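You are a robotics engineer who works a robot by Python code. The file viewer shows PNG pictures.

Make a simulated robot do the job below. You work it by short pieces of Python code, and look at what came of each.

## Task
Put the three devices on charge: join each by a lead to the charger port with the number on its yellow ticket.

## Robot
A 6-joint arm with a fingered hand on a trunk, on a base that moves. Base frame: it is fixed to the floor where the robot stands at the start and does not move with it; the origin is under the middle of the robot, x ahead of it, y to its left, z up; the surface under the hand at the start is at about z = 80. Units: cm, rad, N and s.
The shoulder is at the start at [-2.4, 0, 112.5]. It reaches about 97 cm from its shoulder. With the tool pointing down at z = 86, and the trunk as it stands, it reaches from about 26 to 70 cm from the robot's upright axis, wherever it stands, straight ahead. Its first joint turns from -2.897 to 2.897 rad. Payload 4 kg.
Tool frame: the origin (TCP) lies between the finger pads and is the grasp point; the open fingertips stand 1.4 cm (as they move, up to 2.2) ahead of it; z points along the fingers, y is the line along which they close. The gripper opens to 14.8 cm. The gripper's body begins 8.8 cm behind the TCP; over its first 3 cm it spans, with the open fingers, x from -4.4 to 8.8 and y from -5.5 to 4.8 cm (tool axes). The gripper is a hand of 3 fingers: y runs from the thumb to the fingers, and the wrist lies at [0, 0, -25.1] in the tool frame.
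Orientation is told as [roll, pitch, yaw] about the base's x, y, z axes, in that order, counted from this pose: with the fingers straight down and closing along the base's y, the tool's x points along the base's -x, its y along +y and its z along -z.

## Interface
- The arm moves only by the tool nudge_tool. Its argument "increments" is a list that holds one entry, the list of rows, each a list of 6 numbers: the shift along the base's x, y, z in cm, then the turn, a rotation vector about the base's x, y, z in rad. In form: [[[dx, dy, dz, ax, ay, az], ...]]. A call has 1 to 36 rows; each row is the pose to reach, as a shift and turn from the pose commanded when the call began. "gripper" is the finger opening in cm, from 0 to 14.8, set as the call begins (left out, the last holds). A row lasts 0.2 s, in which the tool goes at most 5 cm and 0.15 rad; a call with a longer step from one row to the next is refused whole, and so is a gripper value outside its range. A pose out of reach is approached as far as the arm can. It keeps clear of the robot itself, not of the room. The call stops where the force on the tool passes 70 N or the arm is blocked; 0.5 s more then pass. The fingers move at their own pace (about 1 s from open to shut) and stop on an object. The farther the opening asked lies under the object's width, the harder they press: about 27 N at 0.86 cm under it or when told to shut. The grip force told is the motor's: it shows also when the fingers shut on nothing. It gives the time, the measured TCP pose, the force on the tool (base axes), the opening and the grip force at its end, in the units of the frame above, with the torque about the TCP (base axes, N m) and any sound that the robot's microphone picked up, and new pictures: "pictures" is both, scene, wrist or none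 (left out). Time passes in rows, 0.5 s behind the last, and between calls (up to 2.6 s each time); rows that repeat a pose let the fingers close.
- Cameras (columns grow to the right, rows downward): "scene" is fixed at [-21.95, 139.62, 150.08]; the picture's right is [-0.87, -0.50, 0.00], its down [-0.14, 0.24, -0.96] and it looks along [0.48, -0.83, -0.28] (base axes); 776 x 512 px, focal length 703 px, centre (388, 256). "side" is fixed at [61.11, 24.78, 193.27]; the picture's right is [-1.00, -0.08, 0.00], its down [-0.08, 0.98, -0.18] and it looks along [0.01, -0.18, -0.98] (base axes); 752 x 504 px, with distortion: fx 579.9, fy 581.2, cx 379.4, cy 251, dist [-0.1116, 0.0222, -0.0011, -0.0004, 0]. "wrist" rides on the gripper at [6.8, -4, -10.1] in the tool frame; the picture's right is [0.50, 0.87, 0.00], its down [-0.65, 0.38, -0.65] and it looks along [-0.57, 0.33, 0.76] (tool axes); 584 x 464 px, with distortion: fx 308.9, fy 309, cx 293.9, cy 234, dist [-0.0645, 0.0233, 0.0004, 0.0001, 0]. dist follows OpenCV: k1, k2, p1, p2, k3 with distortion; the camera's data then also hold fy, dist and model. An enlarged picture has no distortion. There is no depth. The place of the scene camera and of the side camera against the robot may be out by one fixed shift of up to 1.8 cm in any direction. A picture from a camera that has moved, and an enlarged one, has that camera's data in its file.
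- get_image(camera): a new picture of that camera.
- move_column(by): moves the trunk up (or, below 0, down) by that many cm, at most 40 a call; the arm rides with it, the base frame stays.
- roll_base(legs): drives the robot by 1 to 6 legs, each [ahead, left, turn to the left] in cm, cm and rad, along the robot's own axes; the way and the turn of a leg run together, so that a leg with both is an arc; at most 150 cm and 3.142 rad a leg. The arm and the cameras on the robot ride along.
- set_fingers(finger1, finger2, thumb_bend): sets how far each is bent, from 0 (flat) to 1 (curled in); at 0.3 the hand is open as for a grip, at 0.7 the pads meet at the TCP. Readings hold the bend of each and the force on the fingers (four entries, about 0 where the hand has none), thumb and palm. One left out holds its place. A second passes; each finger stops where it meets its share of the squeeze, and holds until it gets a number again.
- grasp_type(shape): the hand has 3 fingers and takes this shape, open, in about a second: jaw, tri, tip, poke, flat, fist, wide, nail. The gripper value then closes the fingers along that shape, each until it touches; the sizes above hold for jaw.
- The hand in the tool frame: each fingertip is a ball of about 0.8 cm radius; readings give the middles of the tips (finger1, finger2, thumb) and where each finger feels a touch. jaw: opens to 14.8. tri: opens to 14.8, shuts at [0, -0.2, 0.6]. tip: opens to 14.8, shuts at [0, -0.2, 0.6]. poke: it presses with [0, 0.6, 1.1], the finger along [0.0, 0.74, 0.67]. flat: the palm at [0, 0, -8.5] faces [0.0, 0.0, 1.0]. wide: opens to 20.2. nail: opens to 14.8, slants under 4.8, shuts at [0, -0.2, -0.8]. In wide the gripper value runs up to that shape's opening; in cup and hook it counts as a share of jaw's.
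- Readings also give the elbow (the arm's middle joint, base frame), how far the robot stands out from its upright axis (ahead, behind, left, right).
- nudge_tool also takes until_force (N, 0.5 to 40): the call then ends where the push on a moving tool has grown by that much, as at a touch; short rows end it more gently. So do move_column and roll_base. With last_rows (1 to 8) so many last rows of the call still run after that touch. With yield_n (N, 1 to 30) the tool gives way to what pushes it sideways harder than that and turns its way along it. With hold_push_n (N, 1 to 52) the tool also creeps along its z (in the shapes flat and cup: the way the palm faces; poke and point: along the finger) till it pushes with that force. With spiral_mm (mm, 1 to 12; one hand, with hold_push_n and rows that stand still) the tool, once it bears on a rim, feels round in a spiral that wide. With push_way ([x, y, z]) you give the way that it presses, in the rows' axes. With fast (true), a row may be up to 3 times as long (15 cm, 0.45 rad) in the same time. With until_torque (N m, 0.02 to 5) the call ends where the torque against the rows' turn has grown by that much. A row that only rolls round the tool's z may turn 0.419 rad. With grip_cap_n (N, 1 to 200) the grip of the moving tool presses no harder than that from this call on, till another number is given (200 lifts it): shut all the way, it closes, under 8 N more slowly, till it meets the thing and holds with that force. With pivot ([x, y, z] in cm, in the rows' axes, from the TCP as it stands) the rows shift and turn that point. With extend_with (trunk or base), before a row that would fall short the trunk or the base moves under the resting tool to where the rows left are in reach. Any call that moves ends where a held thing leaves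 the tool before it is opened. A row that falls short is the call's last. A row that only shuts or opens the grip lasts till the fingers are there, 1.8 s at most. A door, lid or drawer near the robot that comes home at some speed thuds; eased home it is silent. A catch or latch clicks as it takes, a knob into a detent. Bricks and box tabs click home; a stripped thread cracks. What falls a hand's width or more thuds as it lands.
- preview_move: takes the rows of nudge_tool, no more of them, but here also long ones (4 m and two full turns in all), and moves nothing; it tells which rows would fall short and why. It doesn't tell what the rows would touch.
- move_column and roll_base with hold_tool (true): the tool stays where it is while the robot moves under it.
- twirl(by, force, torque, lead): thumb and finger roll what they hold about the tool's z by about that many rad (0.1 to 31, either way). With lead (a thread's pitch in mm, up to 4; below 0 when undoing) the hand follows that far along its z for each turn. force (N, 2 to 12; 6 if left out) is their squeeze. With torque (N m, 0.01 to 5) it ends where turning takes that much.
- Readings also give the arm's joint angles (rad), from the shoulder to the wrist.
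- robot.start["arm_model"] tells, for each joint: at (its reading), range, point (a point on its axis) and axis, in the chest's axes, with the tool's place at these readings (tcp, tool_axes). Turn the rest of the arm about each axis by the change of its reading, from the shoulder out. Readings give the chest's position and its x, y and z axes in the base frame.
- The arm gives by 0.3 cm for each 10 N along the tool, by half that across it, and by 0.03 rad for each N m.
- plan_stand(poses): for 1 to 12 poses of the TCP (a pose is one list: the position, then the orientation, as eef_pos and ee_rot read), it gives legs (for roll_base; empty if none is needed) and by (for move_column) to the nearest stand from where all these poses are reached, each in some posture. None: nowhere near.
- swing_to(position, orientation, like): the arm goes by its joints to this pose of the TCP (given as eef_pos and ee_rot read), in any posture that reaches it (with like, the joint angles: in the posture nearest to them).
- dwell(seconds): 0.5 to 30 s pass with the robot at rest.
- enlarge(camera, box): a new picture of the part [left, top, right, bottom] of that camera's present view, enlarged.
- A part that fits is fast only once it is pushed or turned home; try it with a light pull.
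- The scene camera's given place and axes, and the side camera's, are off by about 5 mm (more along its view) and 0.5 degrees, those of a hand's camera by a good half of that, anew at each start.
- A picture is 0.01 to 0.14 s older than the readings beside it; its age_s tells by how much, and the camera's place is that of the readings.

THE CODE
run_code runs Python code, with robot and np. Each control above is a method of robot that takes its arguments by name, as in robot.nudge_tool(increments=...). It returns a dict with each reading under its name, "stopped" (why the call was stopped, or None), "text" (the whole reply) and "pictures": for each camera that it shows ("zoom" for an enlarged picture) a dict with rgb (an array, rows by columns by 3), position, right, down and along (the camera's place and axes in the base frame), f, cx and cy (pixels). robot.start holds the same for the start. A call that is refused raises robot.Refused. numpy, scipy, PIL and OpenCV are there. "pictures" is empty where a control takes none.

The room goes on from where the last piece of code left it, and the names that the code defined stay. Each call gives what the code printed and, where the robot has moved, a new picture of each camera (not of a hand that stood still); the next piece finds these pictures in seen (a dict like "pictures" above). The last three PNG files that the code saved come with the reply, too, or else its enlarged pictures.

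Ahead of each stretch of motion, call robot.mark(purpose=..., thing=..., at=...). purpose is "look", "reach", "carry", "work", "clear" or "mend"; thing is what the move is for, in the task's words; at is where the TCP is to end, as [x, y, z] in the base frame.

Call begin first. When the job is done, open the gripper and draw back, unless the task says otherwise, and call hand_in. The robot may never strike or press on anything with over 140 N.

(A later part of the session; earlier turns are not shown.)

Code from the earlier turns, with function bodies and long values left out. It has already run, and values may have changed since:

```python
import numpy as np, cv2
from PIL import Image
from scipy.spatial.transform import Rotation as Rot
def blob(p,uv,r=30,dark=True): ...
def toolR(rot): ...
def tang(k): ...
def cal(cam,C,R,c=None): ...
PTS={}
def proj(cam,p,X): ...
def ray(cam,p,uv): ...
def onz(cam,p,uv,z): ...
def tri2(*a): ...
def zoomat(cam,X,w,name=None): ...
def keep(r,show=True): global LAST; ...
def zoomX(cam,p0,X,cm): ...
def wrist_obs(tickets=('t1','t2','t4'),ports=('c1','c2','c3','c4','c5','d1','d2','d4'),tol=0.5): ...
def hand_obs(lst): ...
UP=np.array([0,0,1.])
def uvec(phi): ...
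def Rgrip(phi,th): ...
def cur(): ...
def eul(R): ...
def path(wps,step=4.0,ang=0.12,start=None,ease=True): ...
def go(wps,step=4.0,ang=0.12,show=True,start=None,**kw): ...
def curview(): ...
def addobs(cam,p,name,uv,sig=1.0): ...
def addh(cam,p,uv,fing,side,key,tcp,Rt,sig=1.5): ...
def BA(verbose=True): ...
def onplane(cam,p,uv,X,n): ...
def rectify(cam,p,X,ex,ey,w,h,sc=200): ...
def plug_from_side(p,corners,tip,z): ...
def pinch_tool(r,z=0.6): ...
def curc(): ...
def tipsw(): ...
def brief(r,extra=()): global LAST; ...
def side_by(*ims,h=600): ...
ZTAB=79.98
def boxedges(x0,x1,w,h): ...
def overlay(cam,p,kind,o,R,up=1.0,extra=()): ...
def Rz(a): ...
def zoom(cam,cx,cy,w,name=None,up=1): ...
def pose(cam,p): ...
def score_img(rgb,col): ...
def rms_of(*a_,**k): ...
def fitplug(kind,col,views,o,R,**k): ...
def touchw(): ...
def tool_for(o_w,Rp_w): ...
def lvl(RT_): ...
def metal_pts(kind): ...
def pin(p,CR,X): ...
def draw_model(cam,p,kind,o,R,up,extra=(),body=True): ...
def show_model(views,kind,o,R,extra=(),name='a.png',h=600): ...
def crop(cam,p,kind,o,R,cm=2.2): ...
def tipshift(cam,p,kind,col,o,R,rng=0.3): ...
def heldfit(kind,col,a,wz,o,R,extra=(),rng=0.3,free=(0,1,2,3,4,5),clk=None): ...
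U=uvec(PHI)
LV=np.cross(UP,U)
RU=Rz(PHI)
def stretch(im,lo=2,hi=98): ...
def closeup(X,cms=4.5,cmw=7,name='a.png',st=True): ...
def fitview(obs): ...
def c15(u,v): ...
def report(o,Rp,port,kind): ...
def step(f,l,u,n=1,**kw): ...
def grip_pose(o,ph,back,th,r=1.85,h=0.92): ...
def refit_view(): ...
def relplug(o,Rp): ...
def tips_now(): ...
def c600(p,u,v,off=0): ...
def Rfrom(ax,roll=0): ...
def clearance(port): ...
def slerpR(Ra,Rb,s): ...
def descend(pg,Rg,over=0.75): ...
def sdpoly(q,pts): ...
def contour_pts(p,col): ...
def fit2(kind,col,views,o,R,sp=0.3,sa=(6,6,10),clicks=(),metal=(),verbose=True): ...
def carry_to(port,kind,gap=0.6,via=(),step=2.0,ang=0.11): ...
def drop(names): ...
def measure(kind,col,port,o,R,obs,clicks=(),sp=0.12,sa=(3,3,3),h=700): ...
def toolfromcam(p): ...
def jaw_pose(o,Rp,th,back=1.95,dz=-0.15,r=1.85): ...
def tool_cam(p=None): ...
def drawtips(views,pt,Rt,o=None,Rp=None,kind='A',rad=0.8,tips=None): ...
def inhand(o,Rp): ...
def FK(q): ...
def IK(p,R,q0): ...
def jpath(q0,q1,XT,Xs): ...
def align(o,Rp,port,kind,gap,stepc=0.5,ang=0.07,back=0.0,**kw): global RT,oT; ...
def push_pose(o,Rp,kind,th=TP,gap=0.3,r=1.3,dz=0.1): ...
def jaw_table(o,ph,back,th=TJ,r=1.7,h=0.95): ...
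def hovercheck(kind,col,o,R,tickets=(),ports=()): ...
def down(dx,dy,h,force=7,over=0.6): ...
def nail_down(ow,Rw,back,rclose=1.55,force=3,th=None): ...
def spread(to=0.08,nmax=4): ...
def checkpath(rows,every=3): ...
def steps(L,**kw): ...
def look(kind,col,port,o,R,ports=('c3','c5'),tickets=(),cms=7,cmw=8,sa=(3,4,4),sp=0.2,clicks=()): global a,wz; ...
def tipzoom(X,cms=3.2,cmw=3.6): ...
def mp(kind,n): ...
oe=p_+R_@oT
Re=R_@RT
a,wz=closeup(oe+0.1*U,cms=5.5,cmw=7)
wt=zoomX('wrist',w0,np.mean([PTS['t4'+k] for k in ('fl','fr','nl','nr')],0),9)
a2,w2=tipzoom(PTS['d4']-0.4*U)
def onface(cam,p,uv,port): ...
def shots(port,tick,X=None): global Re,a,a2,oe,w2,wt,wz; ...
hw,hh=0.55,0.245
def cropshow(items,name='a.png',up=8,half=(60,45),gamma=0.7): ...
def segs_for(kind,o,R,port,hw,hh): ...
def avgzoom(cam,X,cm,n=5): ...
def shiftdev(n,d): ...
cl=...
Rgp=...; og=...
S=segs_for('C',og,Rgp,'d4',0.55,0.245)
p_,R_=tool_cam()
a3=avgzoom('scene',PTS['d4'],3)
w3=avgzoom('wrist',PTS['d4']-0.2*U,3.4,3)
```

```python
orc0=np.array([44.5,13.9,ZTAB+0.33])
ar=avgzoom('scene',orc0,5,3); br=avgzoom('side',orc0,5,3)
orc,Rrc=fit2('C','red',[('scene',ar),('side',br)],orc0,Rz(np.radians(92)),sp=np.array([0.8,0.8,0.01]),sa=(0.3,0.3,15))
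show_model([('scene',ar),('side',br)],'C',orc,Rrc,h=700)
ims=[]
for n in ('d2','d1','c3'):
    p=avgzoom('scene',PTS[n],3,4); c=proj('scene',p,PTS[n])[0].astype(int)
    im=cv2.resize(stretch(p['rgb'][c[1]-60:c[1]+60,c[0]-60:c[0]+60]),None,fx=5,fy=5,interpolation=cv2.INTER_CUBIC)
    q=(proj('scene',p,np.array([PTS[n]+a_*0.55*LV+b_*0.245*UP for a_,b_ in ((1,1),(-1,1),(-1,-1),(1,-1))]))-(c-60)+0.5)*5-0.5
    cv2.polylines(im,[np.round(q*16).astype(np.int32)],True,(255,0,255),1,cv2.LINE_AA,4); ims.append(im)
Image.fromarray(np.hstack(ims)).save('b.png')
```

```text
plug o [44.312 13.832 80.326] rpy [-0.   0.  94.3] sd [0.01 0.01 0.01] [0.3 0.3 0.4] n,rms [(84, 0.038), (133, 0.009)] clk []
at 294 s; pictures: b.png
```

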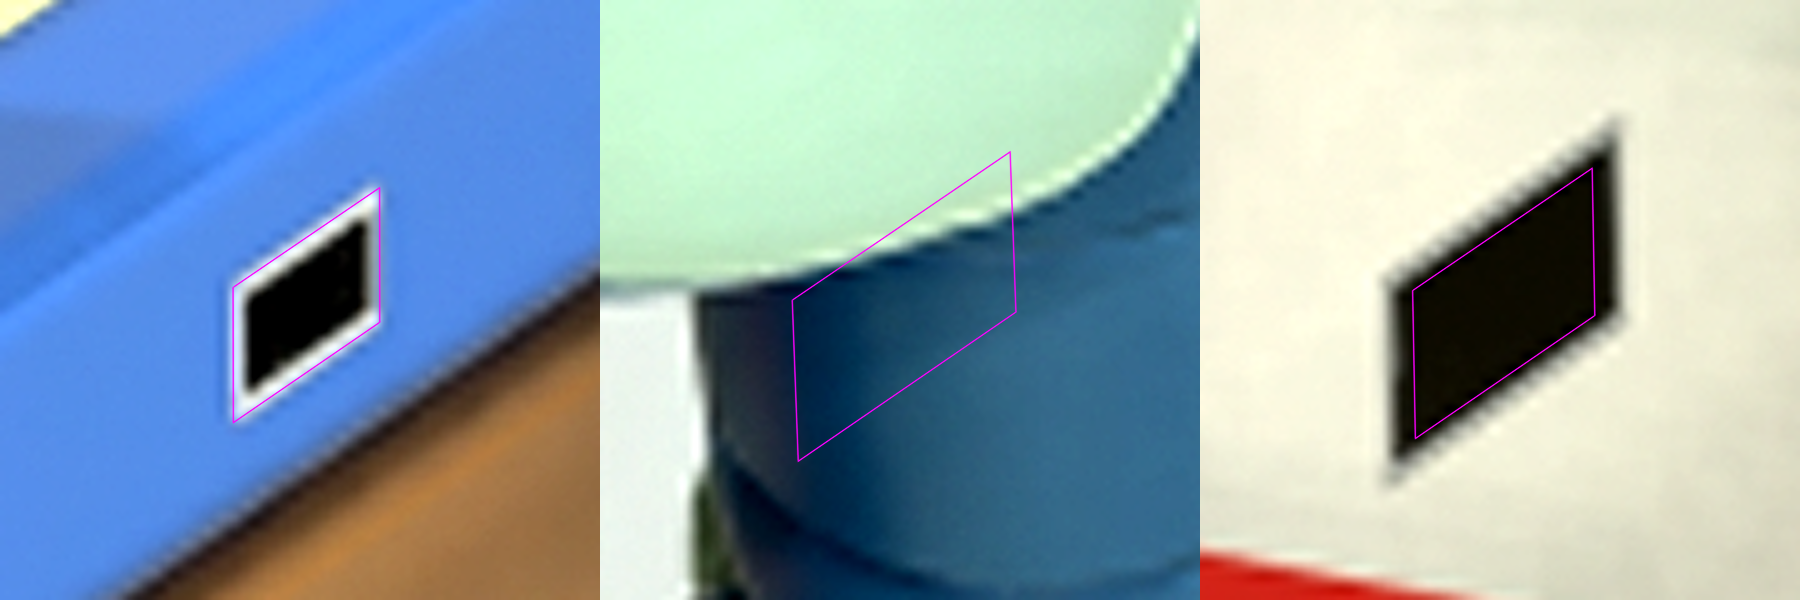

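View /workdir/runs/start0/a.png

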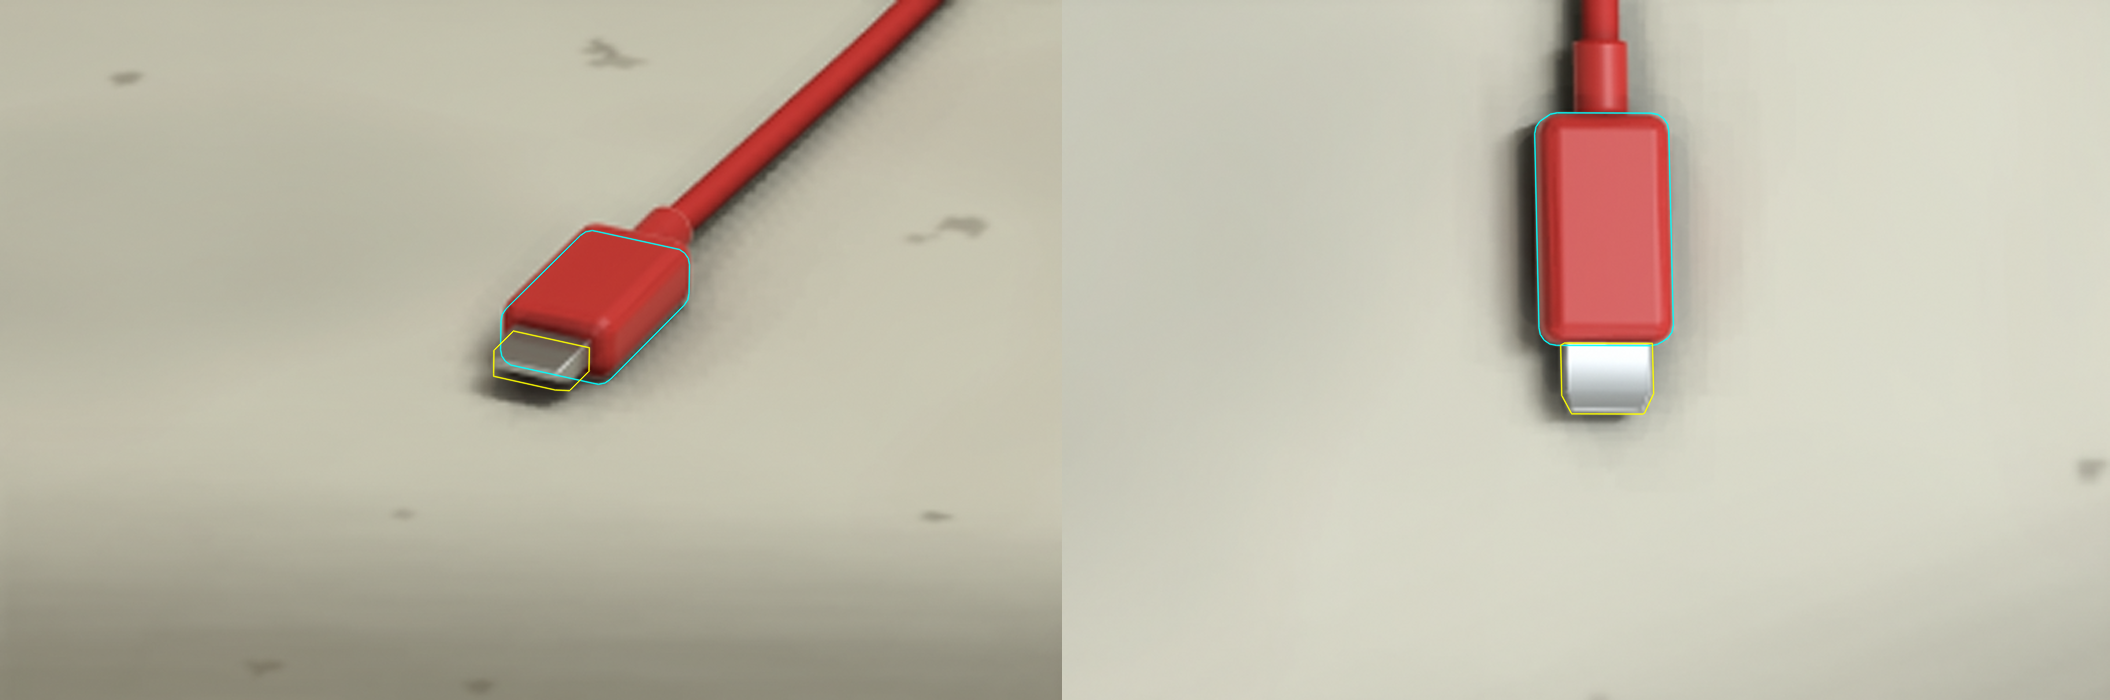

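```python
fitview([(wt,PTS['t4nl'],c15(200,355)),(wt,PTS['t4fl'],c15(506,95)),(wt,PTS['t4fr'],c15(614,374))])
cl=[('wrist',w2,mp('C','tlc'),c15(443,276)),('scene',a2,mp('C','tlf'),c15(503,383)),('scene',a2,[-2.9,0,0],c15(876,464))]
og,Rgp=fit2('C','green',[('scene',a),('wrist',wz)],oe-0.15*U,Re,sp=0.3,sa=(2.5,5,5),clicks=cl); report(og,Rgp,'d4','C'); inhand(og,Rgp)
S=segs_for('C',og,Rgp,'d4',0.55,0.245)
cropshow([('scene',a3,PTS['d4'],S),('wrist',w3,PTS['d4']+0.2*LV-0.2*U,S)],name='b.png')
show_model([('scene',a2),('wrist',wz)],'C',og,Rgp,extra=[og+Rgp@[-2.9,0,0]],h=700)
```

```text
view e [ 0.136 -0.012 -0.103  0.     0.001 -0.   ] res [ 0.014  0.    -0.005 -0.004 -0.007  0.001]
plug o [67.351 36.48  84.133] rpy [ 1.5 -2.4  7.1] sd [0.01 0.02 0.02] [1.9 0.7 0.8] n,rms [(17, 0.022), (41, 0.019)] clk [ 0.   -0.01 -0.   -0.   -0.01  0.  ]
tip rel. port (ahead,left,up) [-0.012  0.029 -0.012] angles rel [ 1.5 -2.4  2.8]
tips [[0.3, -0.21, 1.5], [-1.5, -1.21, 0.76], [-1.18, 1.38, 0.61]]
touch [[-1.27, -0.64, 0.09], [-1.21, 0.61, -0.08]]
hand rel [ -3.1 -19.3  -6.3]
at 294 s; pictures: b.png, a.png
```

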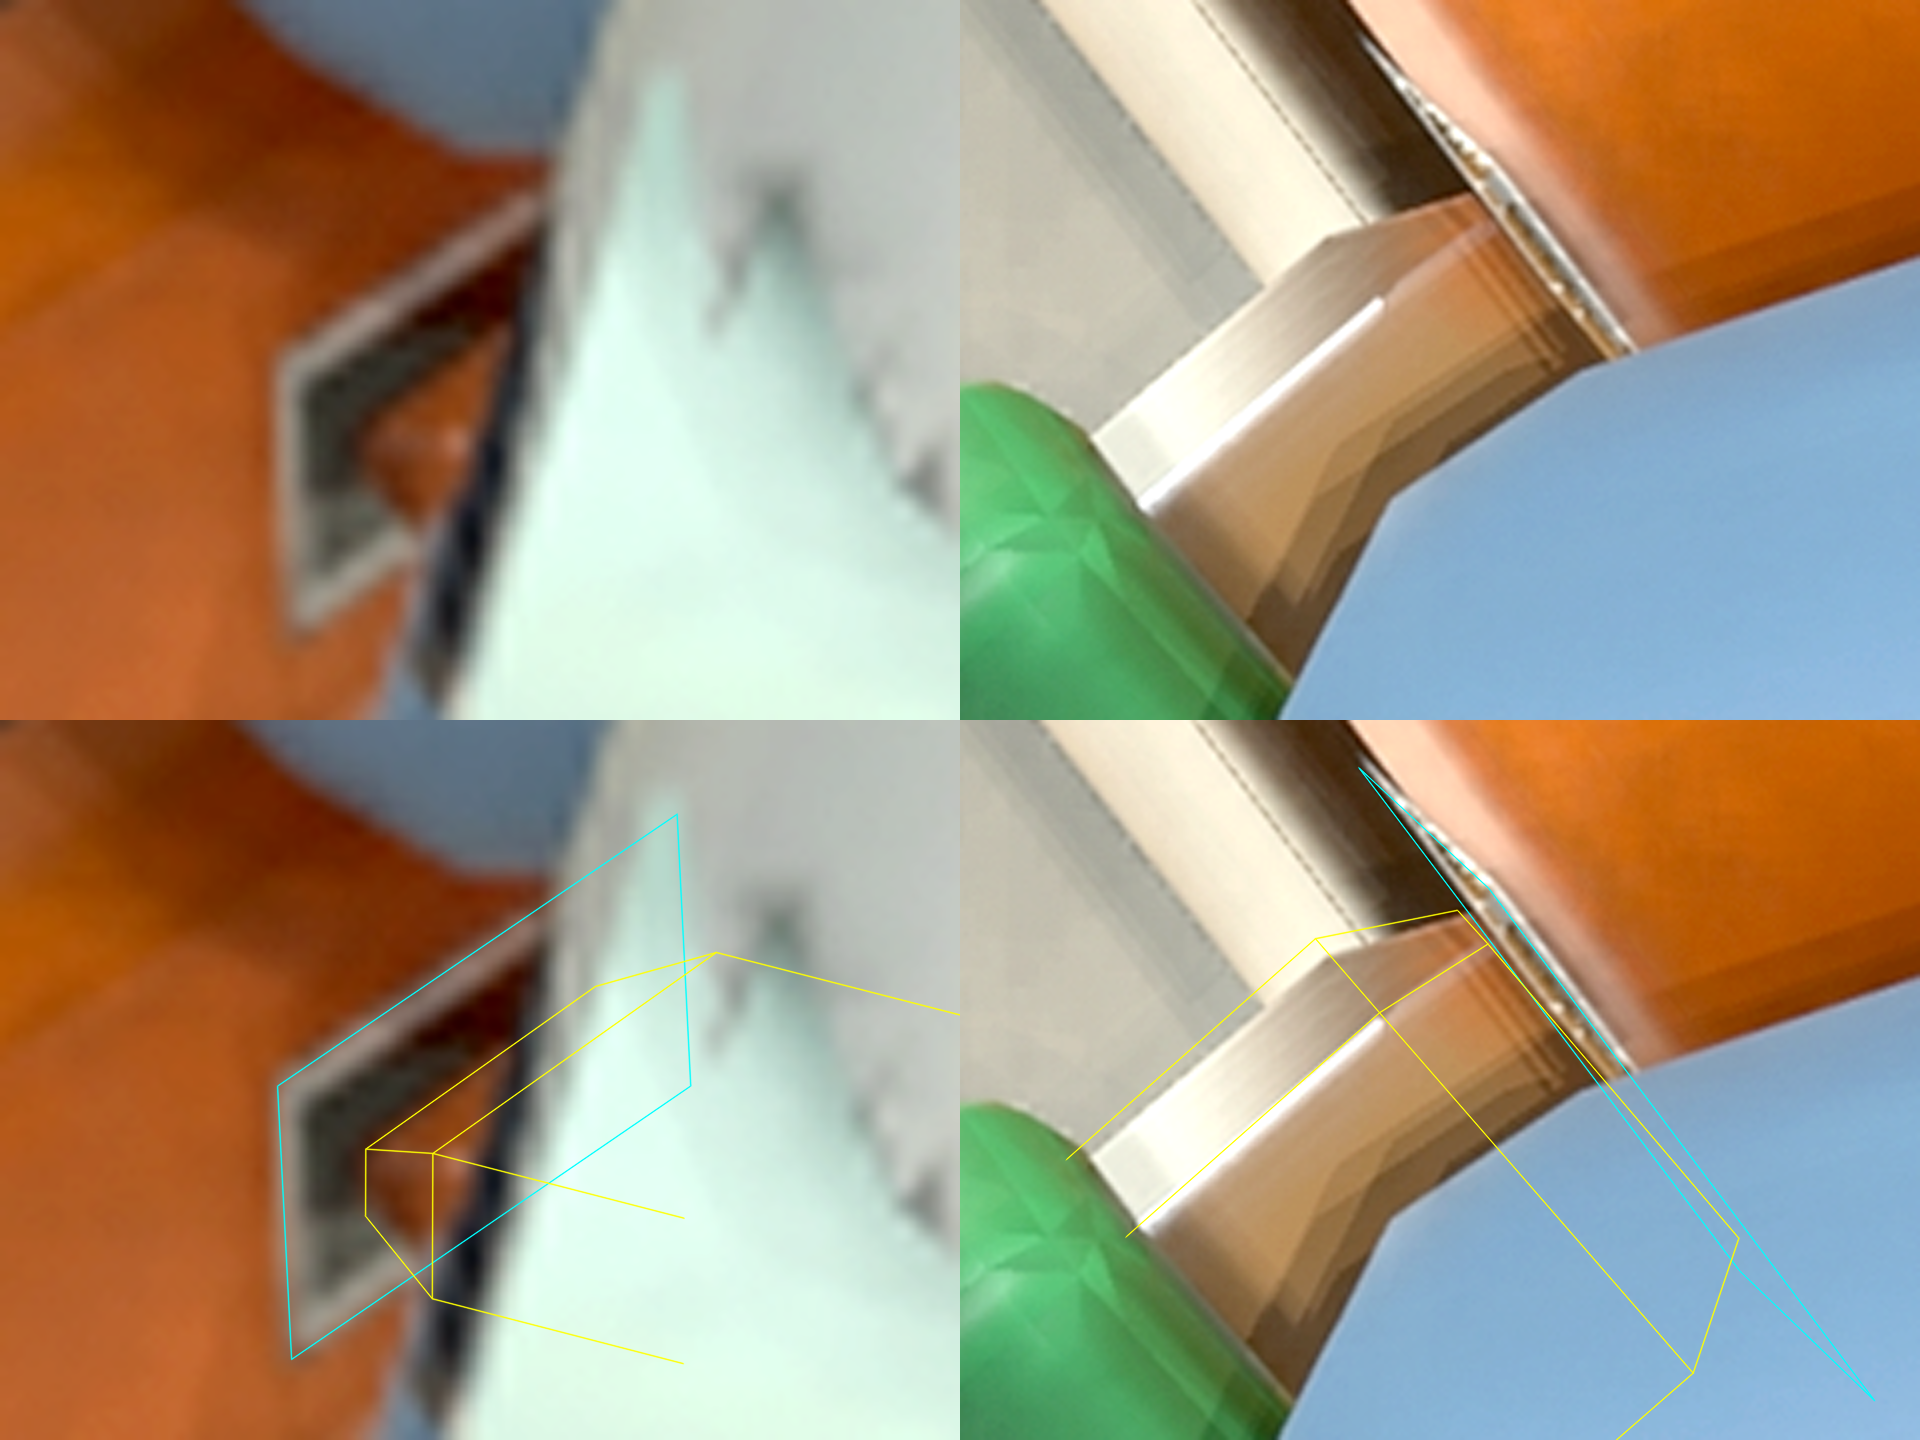

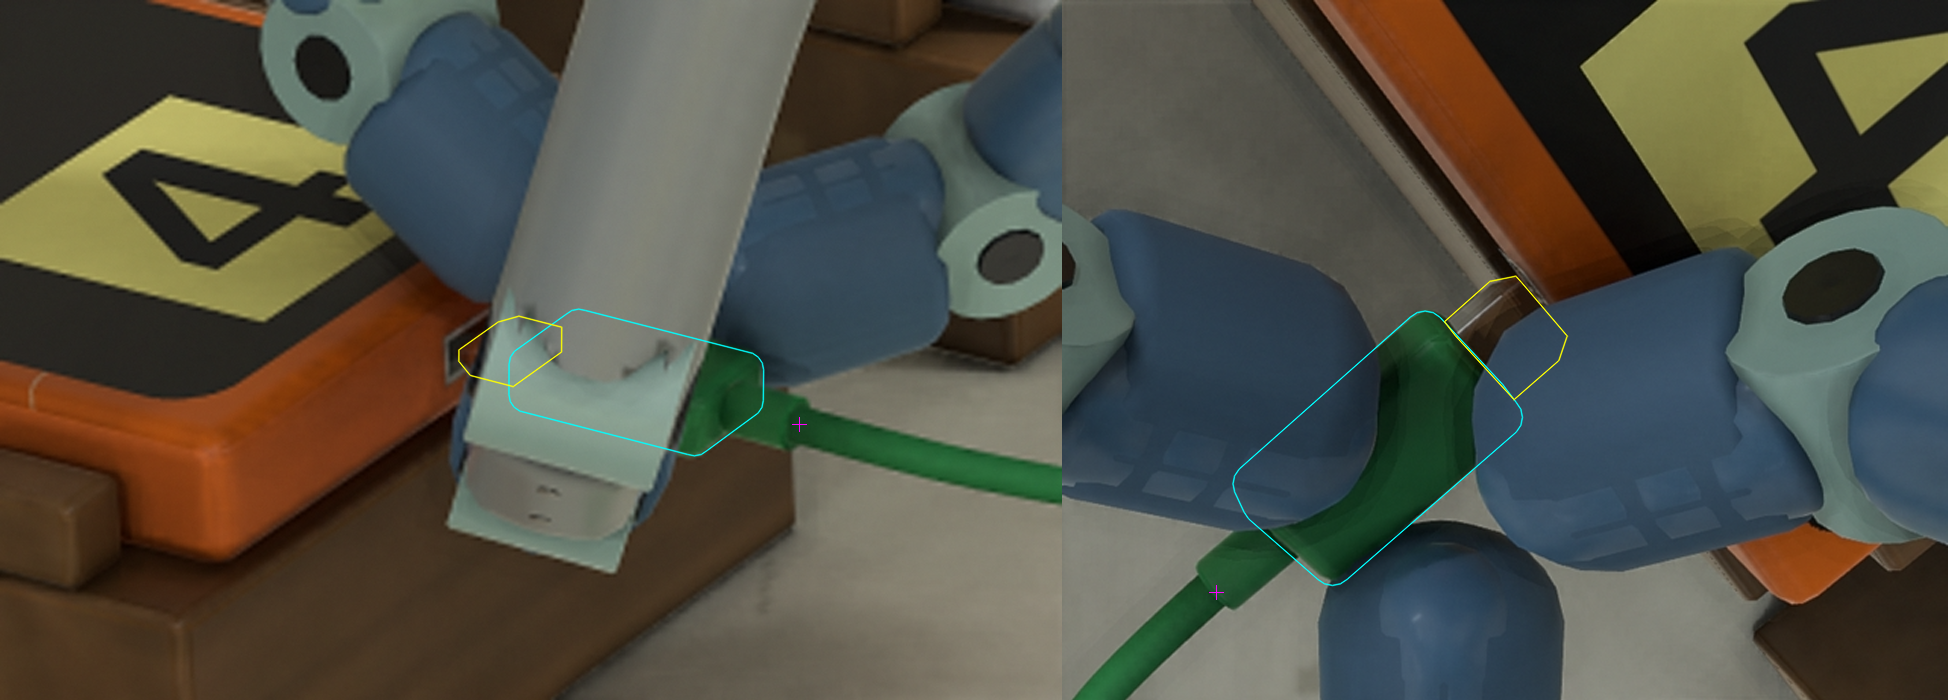

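```python
p_,R_=tool_cam(); oT=R_.T@(og-p_); RT=R_.T@Rgp
r=steps([(-0.02,0,0),(-0.04,0,0),(-0.04,0,0),(-0.04,0,0)],gripper=0,grip_cap_n=9)
shots('d4','t4')
a3=avgzoom('scene',PTS['d4'],3); w3=avgzoom('wrist',PTS['d4']-0.2*U,3.4,3)
```

```text
{'t': 294.5, 'eef_pos': [66.72, 36.35, 84.39], 'ee_rot': [0.213, 0.314, -2.584], 'contact_force': [-0.4, 0.1, -0.4], 'mean force': [-0.79, -0.22, -0.09], 'wrist_torque': [-0.03, 0.01, 0.0], 'gripper_force': 3.8, 'bend': [0.74, 0.72, 0.6], 'finger forces': [0.0, 4.1, 0.0, 0.0, 3.9, 0.1], 'fingertips': [[0.8, 0.55, -0.98], [-1.27, 0.73, -0.74], [0.03, -1.54, -0.73]], 'touch': [None, [-1.06, 0.2, -0.12], [-0.56, -0.94, 0.05]]}
at 295 s; pictures: scene, wrist, side, b.png, s.png, w.png
```

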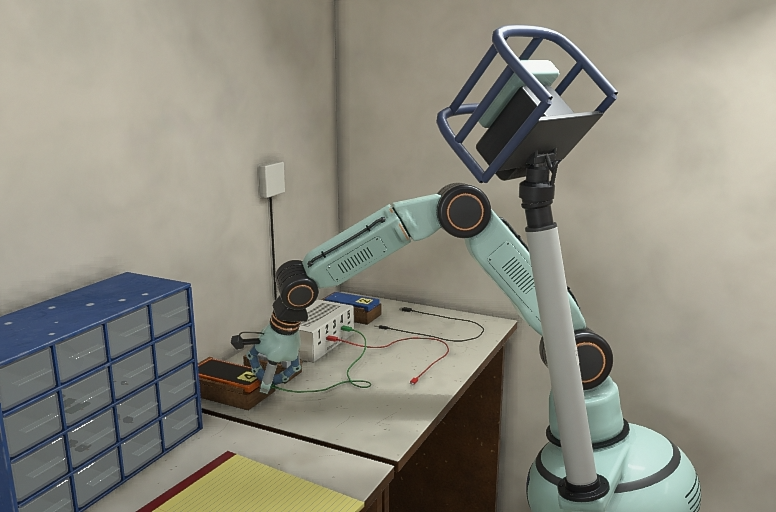

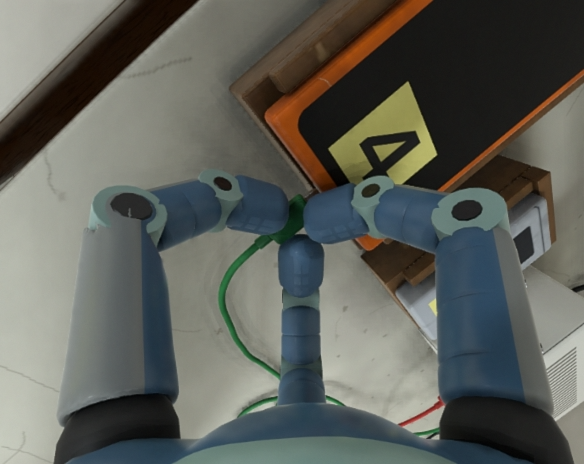

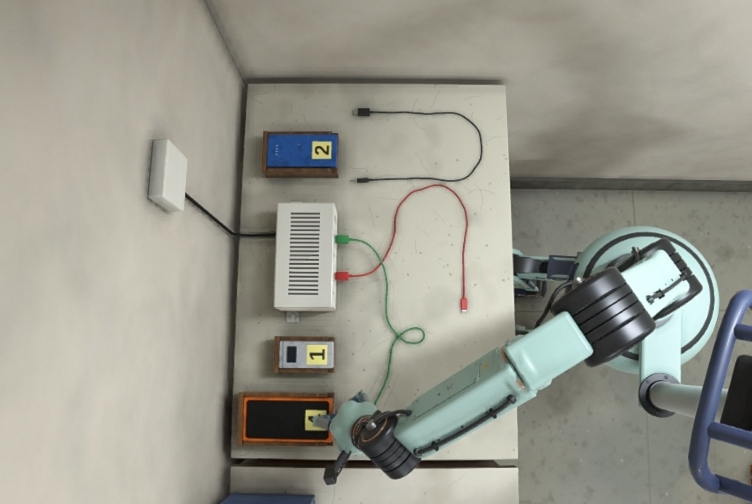

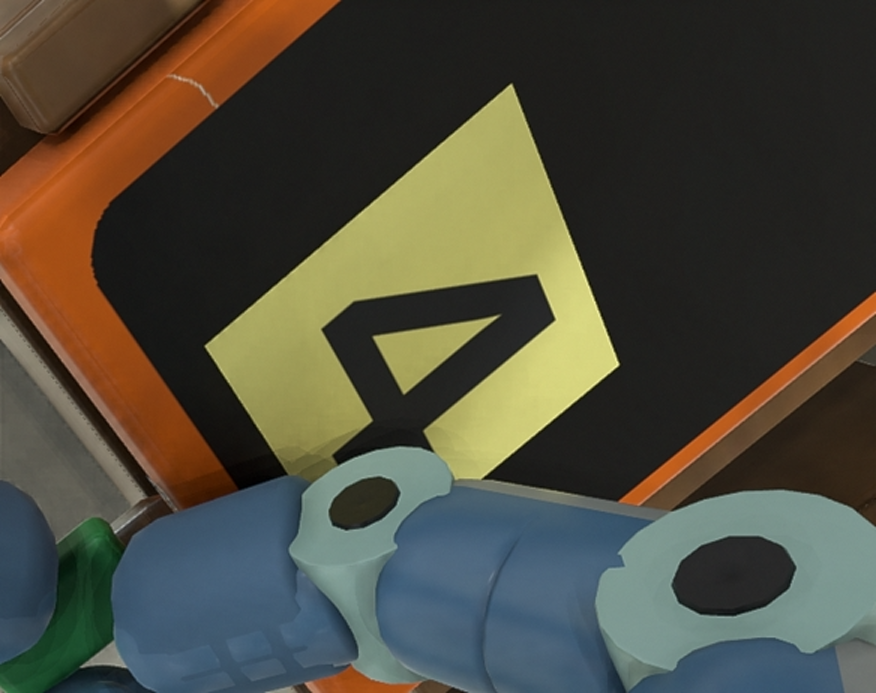

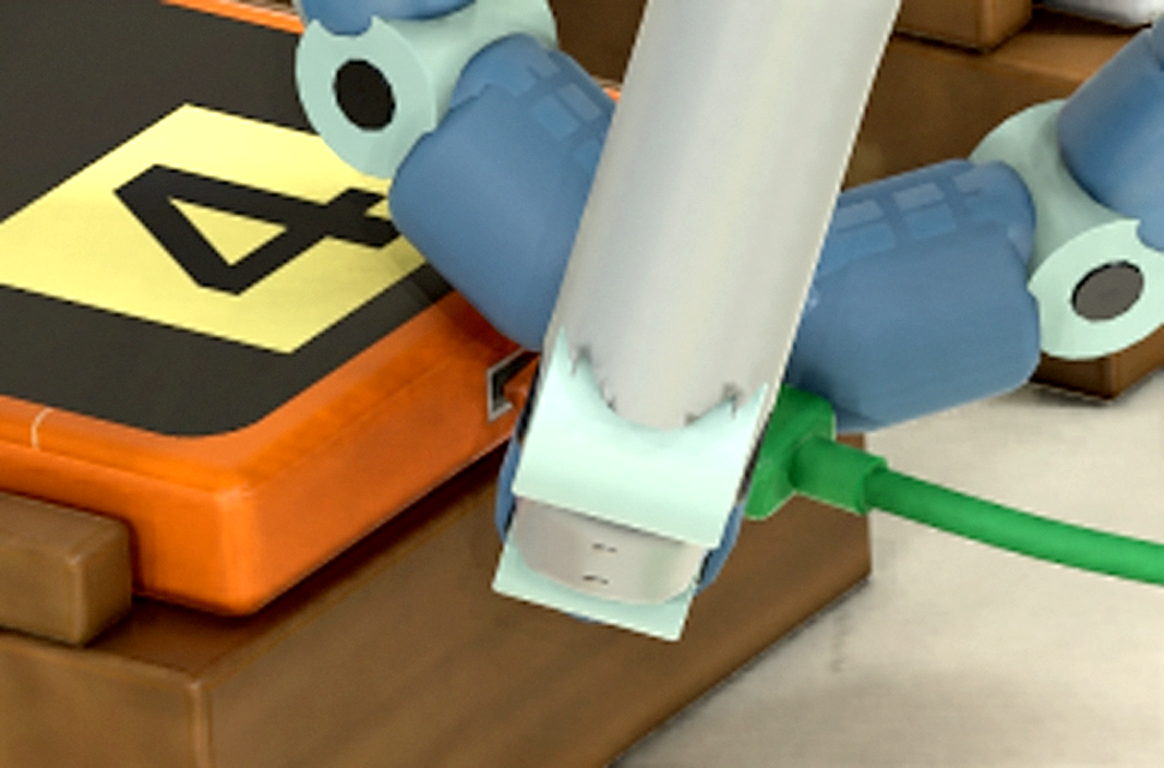

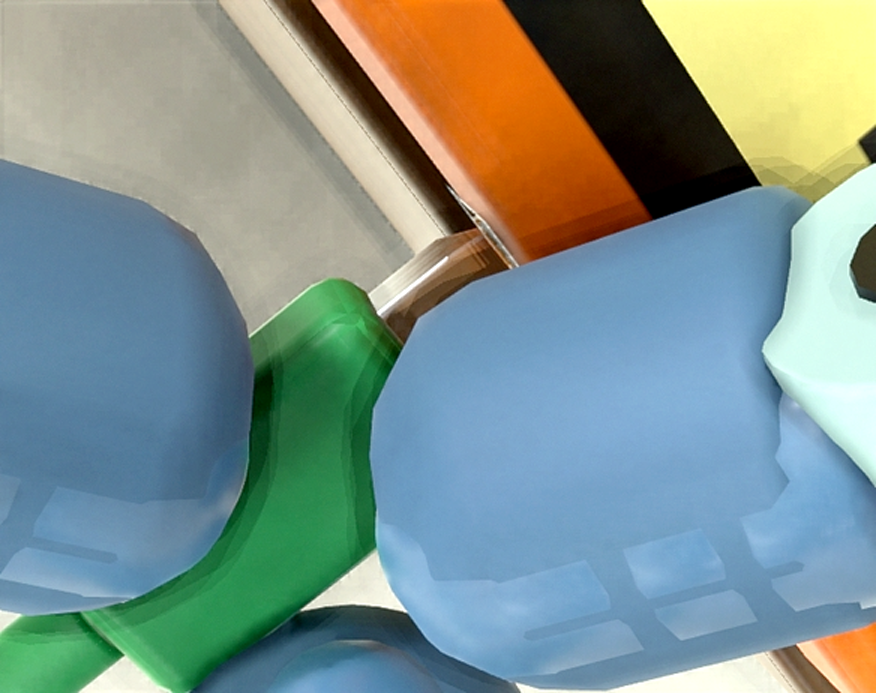

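```python
r=steps([(0,0,0),(0,0,0),(0,0,0),(0.06,0,0.01),(0.14,0,0.02),(0.22,0,0.02),(0.28,0,0.02)],grip_cap_n=22,until_force=6)
shots('d4','t4')
a3=avgzoom('scene',PTS['d4'],3); w3=avgzoom('wrist',PTS['d4']-0.2*U,3.4,3)
```

```text
{'t': 296.6, 'eef_pos': [66.82, 36.27, 84.22], 'ee_rot': [0.213, 0.314, -2.585], 'contact_force': [-3.7, -1.8, -0.2], 'wrist_torque': [0.05, 0.0, -0.03], 'gripper_force': 22.4, 'bend': [0.83, 0.74, 0.61], 'finger forces': [0.1, 20.2, 0.0, 0.0, 19.5, 0.0], 'fingertips': [[-0.44, -0.16, -1.93], [-0.71, 0.98, -1.03], [-0.04, -1.24, -0.81]], 'touch': [None, [-0.39, 0.35, -0.19], [-0.4, -0.93, -0.14]], 'stopped': "stopped in row 7: the force on the tool changed by as much as was asked; the commanded pose now lies on the row's line, as far along as the tool got"}
at 297 s; pictures: scene, wrist, side, b.png, s.png, w.png
```

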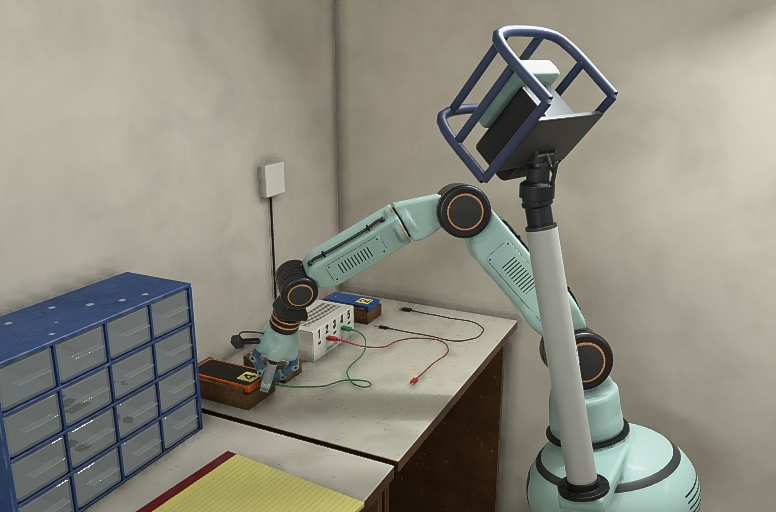

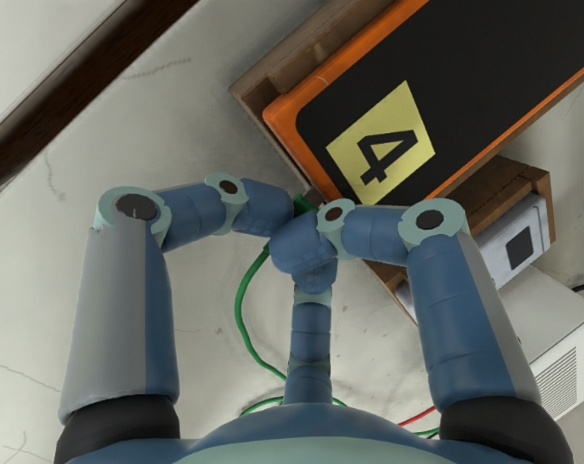

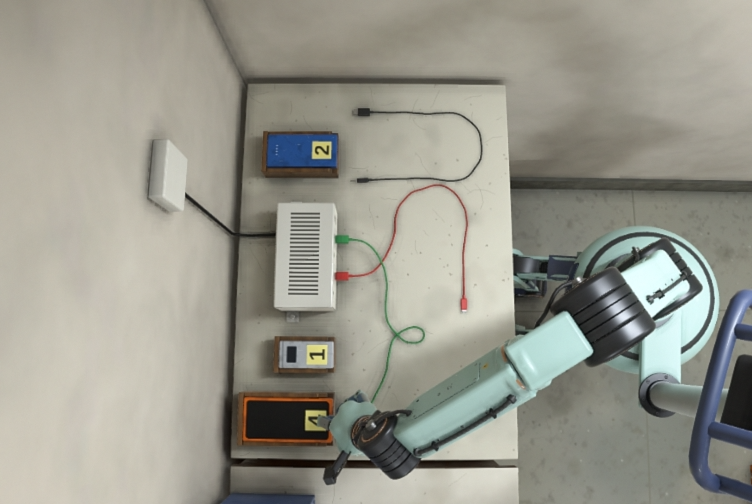

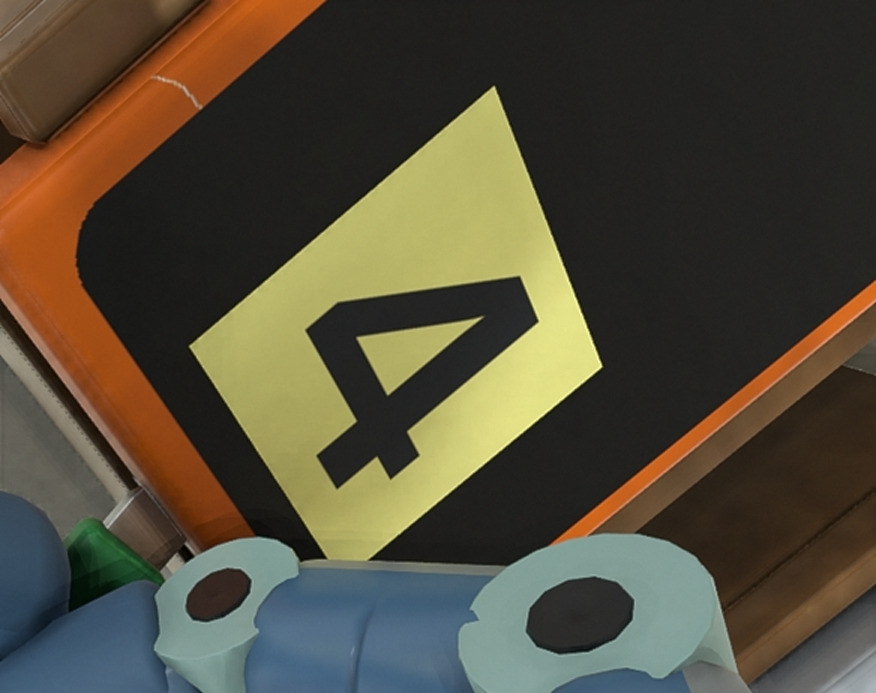

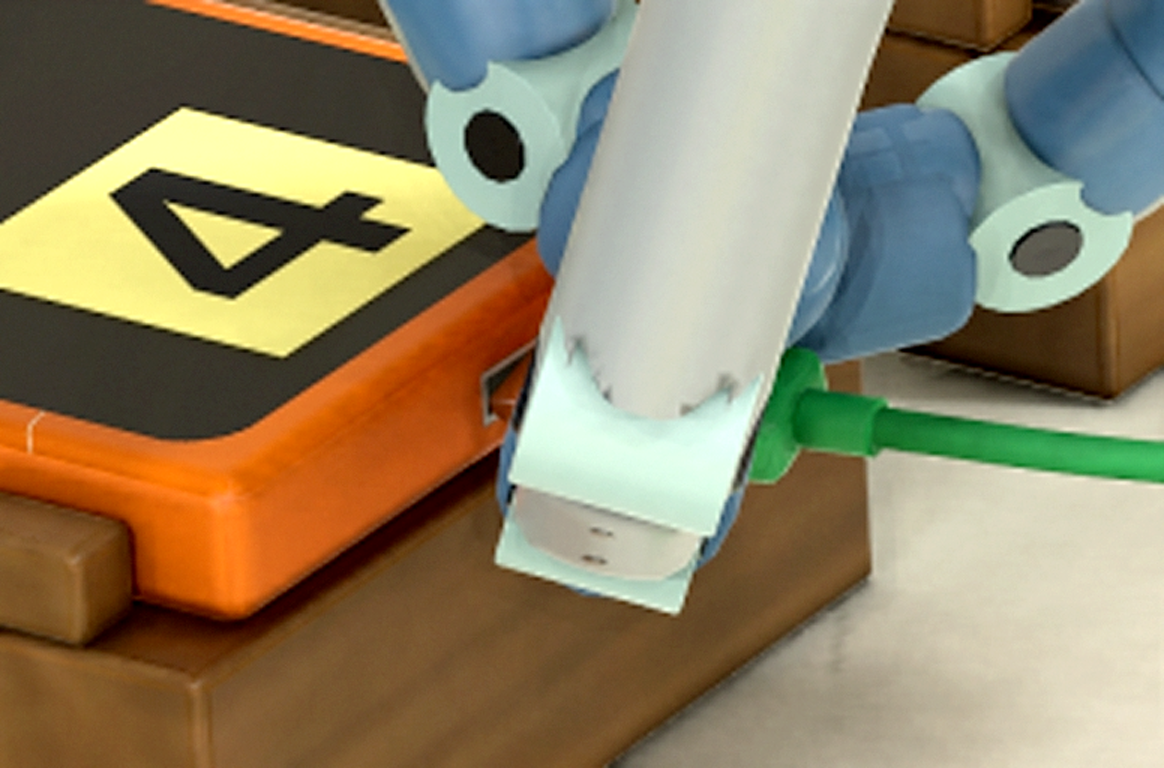

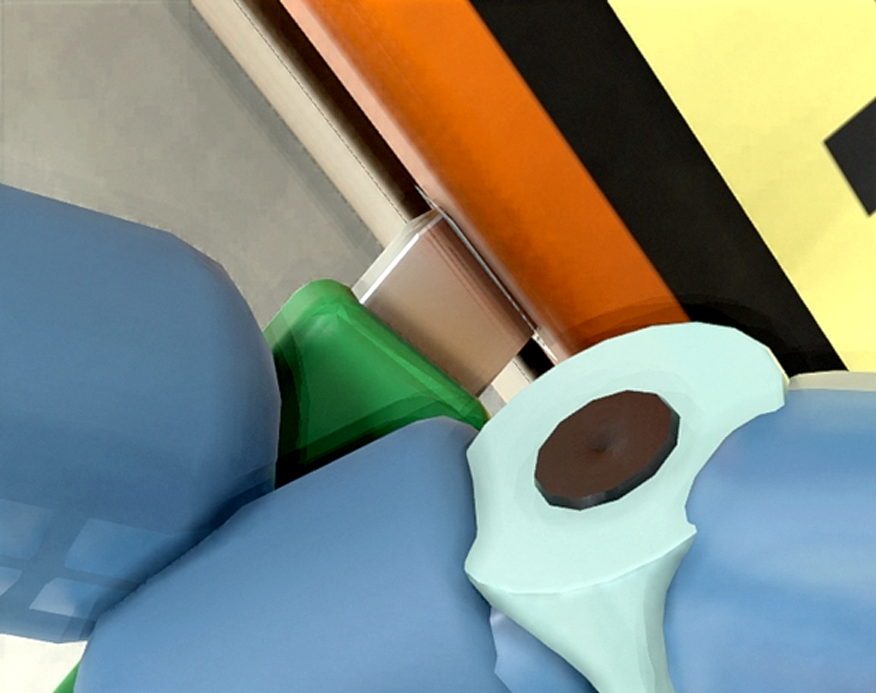

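```python
print('scene pred',[(proj('scene',a2,PTS['d4']+hw*LV+s*hh*UP)[0]+0.5)*1.5-0.5 for s in (-1,1)], (proj('scene',a2,PTS['t4nl'])[0]+0.5)*1.5-0.5)
fitview([(wt,PTS['t4nl'],c15(189,346)),(wt,PTS['t4fl'],c15(495,86)),(wt,PTS['t4fr'],c15(603,367))])
cl=[('wrist',w2,mp('C','tlc'),c15(424,227)),('wrist',w2,mp('C','tlf'),c15(443,214)),('wrist',w2,mp('C','tlb'),c15(360,302)),('wrist',w2,mp('C','trb'),c15(476,398)),('wrist',w2,mp('C','trf'),c15(533,331)),('scene',a2,mp('C','tlf'),c15(493,398)),('scene',a2,[-2.9,0,0],c15(880,427))]
og,Rgp=fit2('C','green',[('scene',a),('wrist',wz)],oe-0.15*U,RU@Rot.from_euler('xyz',[-12,0,9],degrees=True).as_matrix(),sp=0.3,sa=(10,8,8),clicks=cl); report(og,Rgp,'d4','C'); inhand(og,Rgp)
S=segs_for('C',og,Rgp,'d4',0.55,0.245)
cropshow([('scene',a3,PTS['d4'],S),('wrist',w3,PTS['d4']-0.2*U,S)],name='b.png')
show_model([('scene',a2),('wrist',wz)],'C',og,Rgp,extra=[og+Rgp@[-2.9,0,0]],h=700)
```

```text
scene pred [array([488.584, 422.381]), array([485.939, 371.149])] [289.034 352.462]
view e [ 0.178 -0.127 -0.025  0.     0.001  0.   ] res [ 0.012  0.005 -0.004  0.001 -0.003 -0.007]
plug o [67.456 36.44  84.136] rpy [-16.7   2.3  10.4] sd [0.01 0.02 0.02] [3.2 0.7 0.6] n,rms [(18, 0.017), (16, 0.014)] clk [-0.02  0.03  0.05  0.01 -0.03  0.   -0.04  0.07  0.05 -0.13  0.03 -0.   -0.02 -0.  ]
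tip rel. port (ahead,left,up) [ 0.088  0.019 -0.063] angles rel [-16.7   2.3   6.1]
tips [[-1.69, -0.45, 1.7], [-1.25, -1.44, 0.7], [-1.22, 0.88, 0.93]]
touch [[-0.82, -0.61, 0.12], [-1.18, 0.62, 0.15]]
hand rel [ 16.7 -19.8 -16.9]
at 297 s; pictures: b.png, a.png
```

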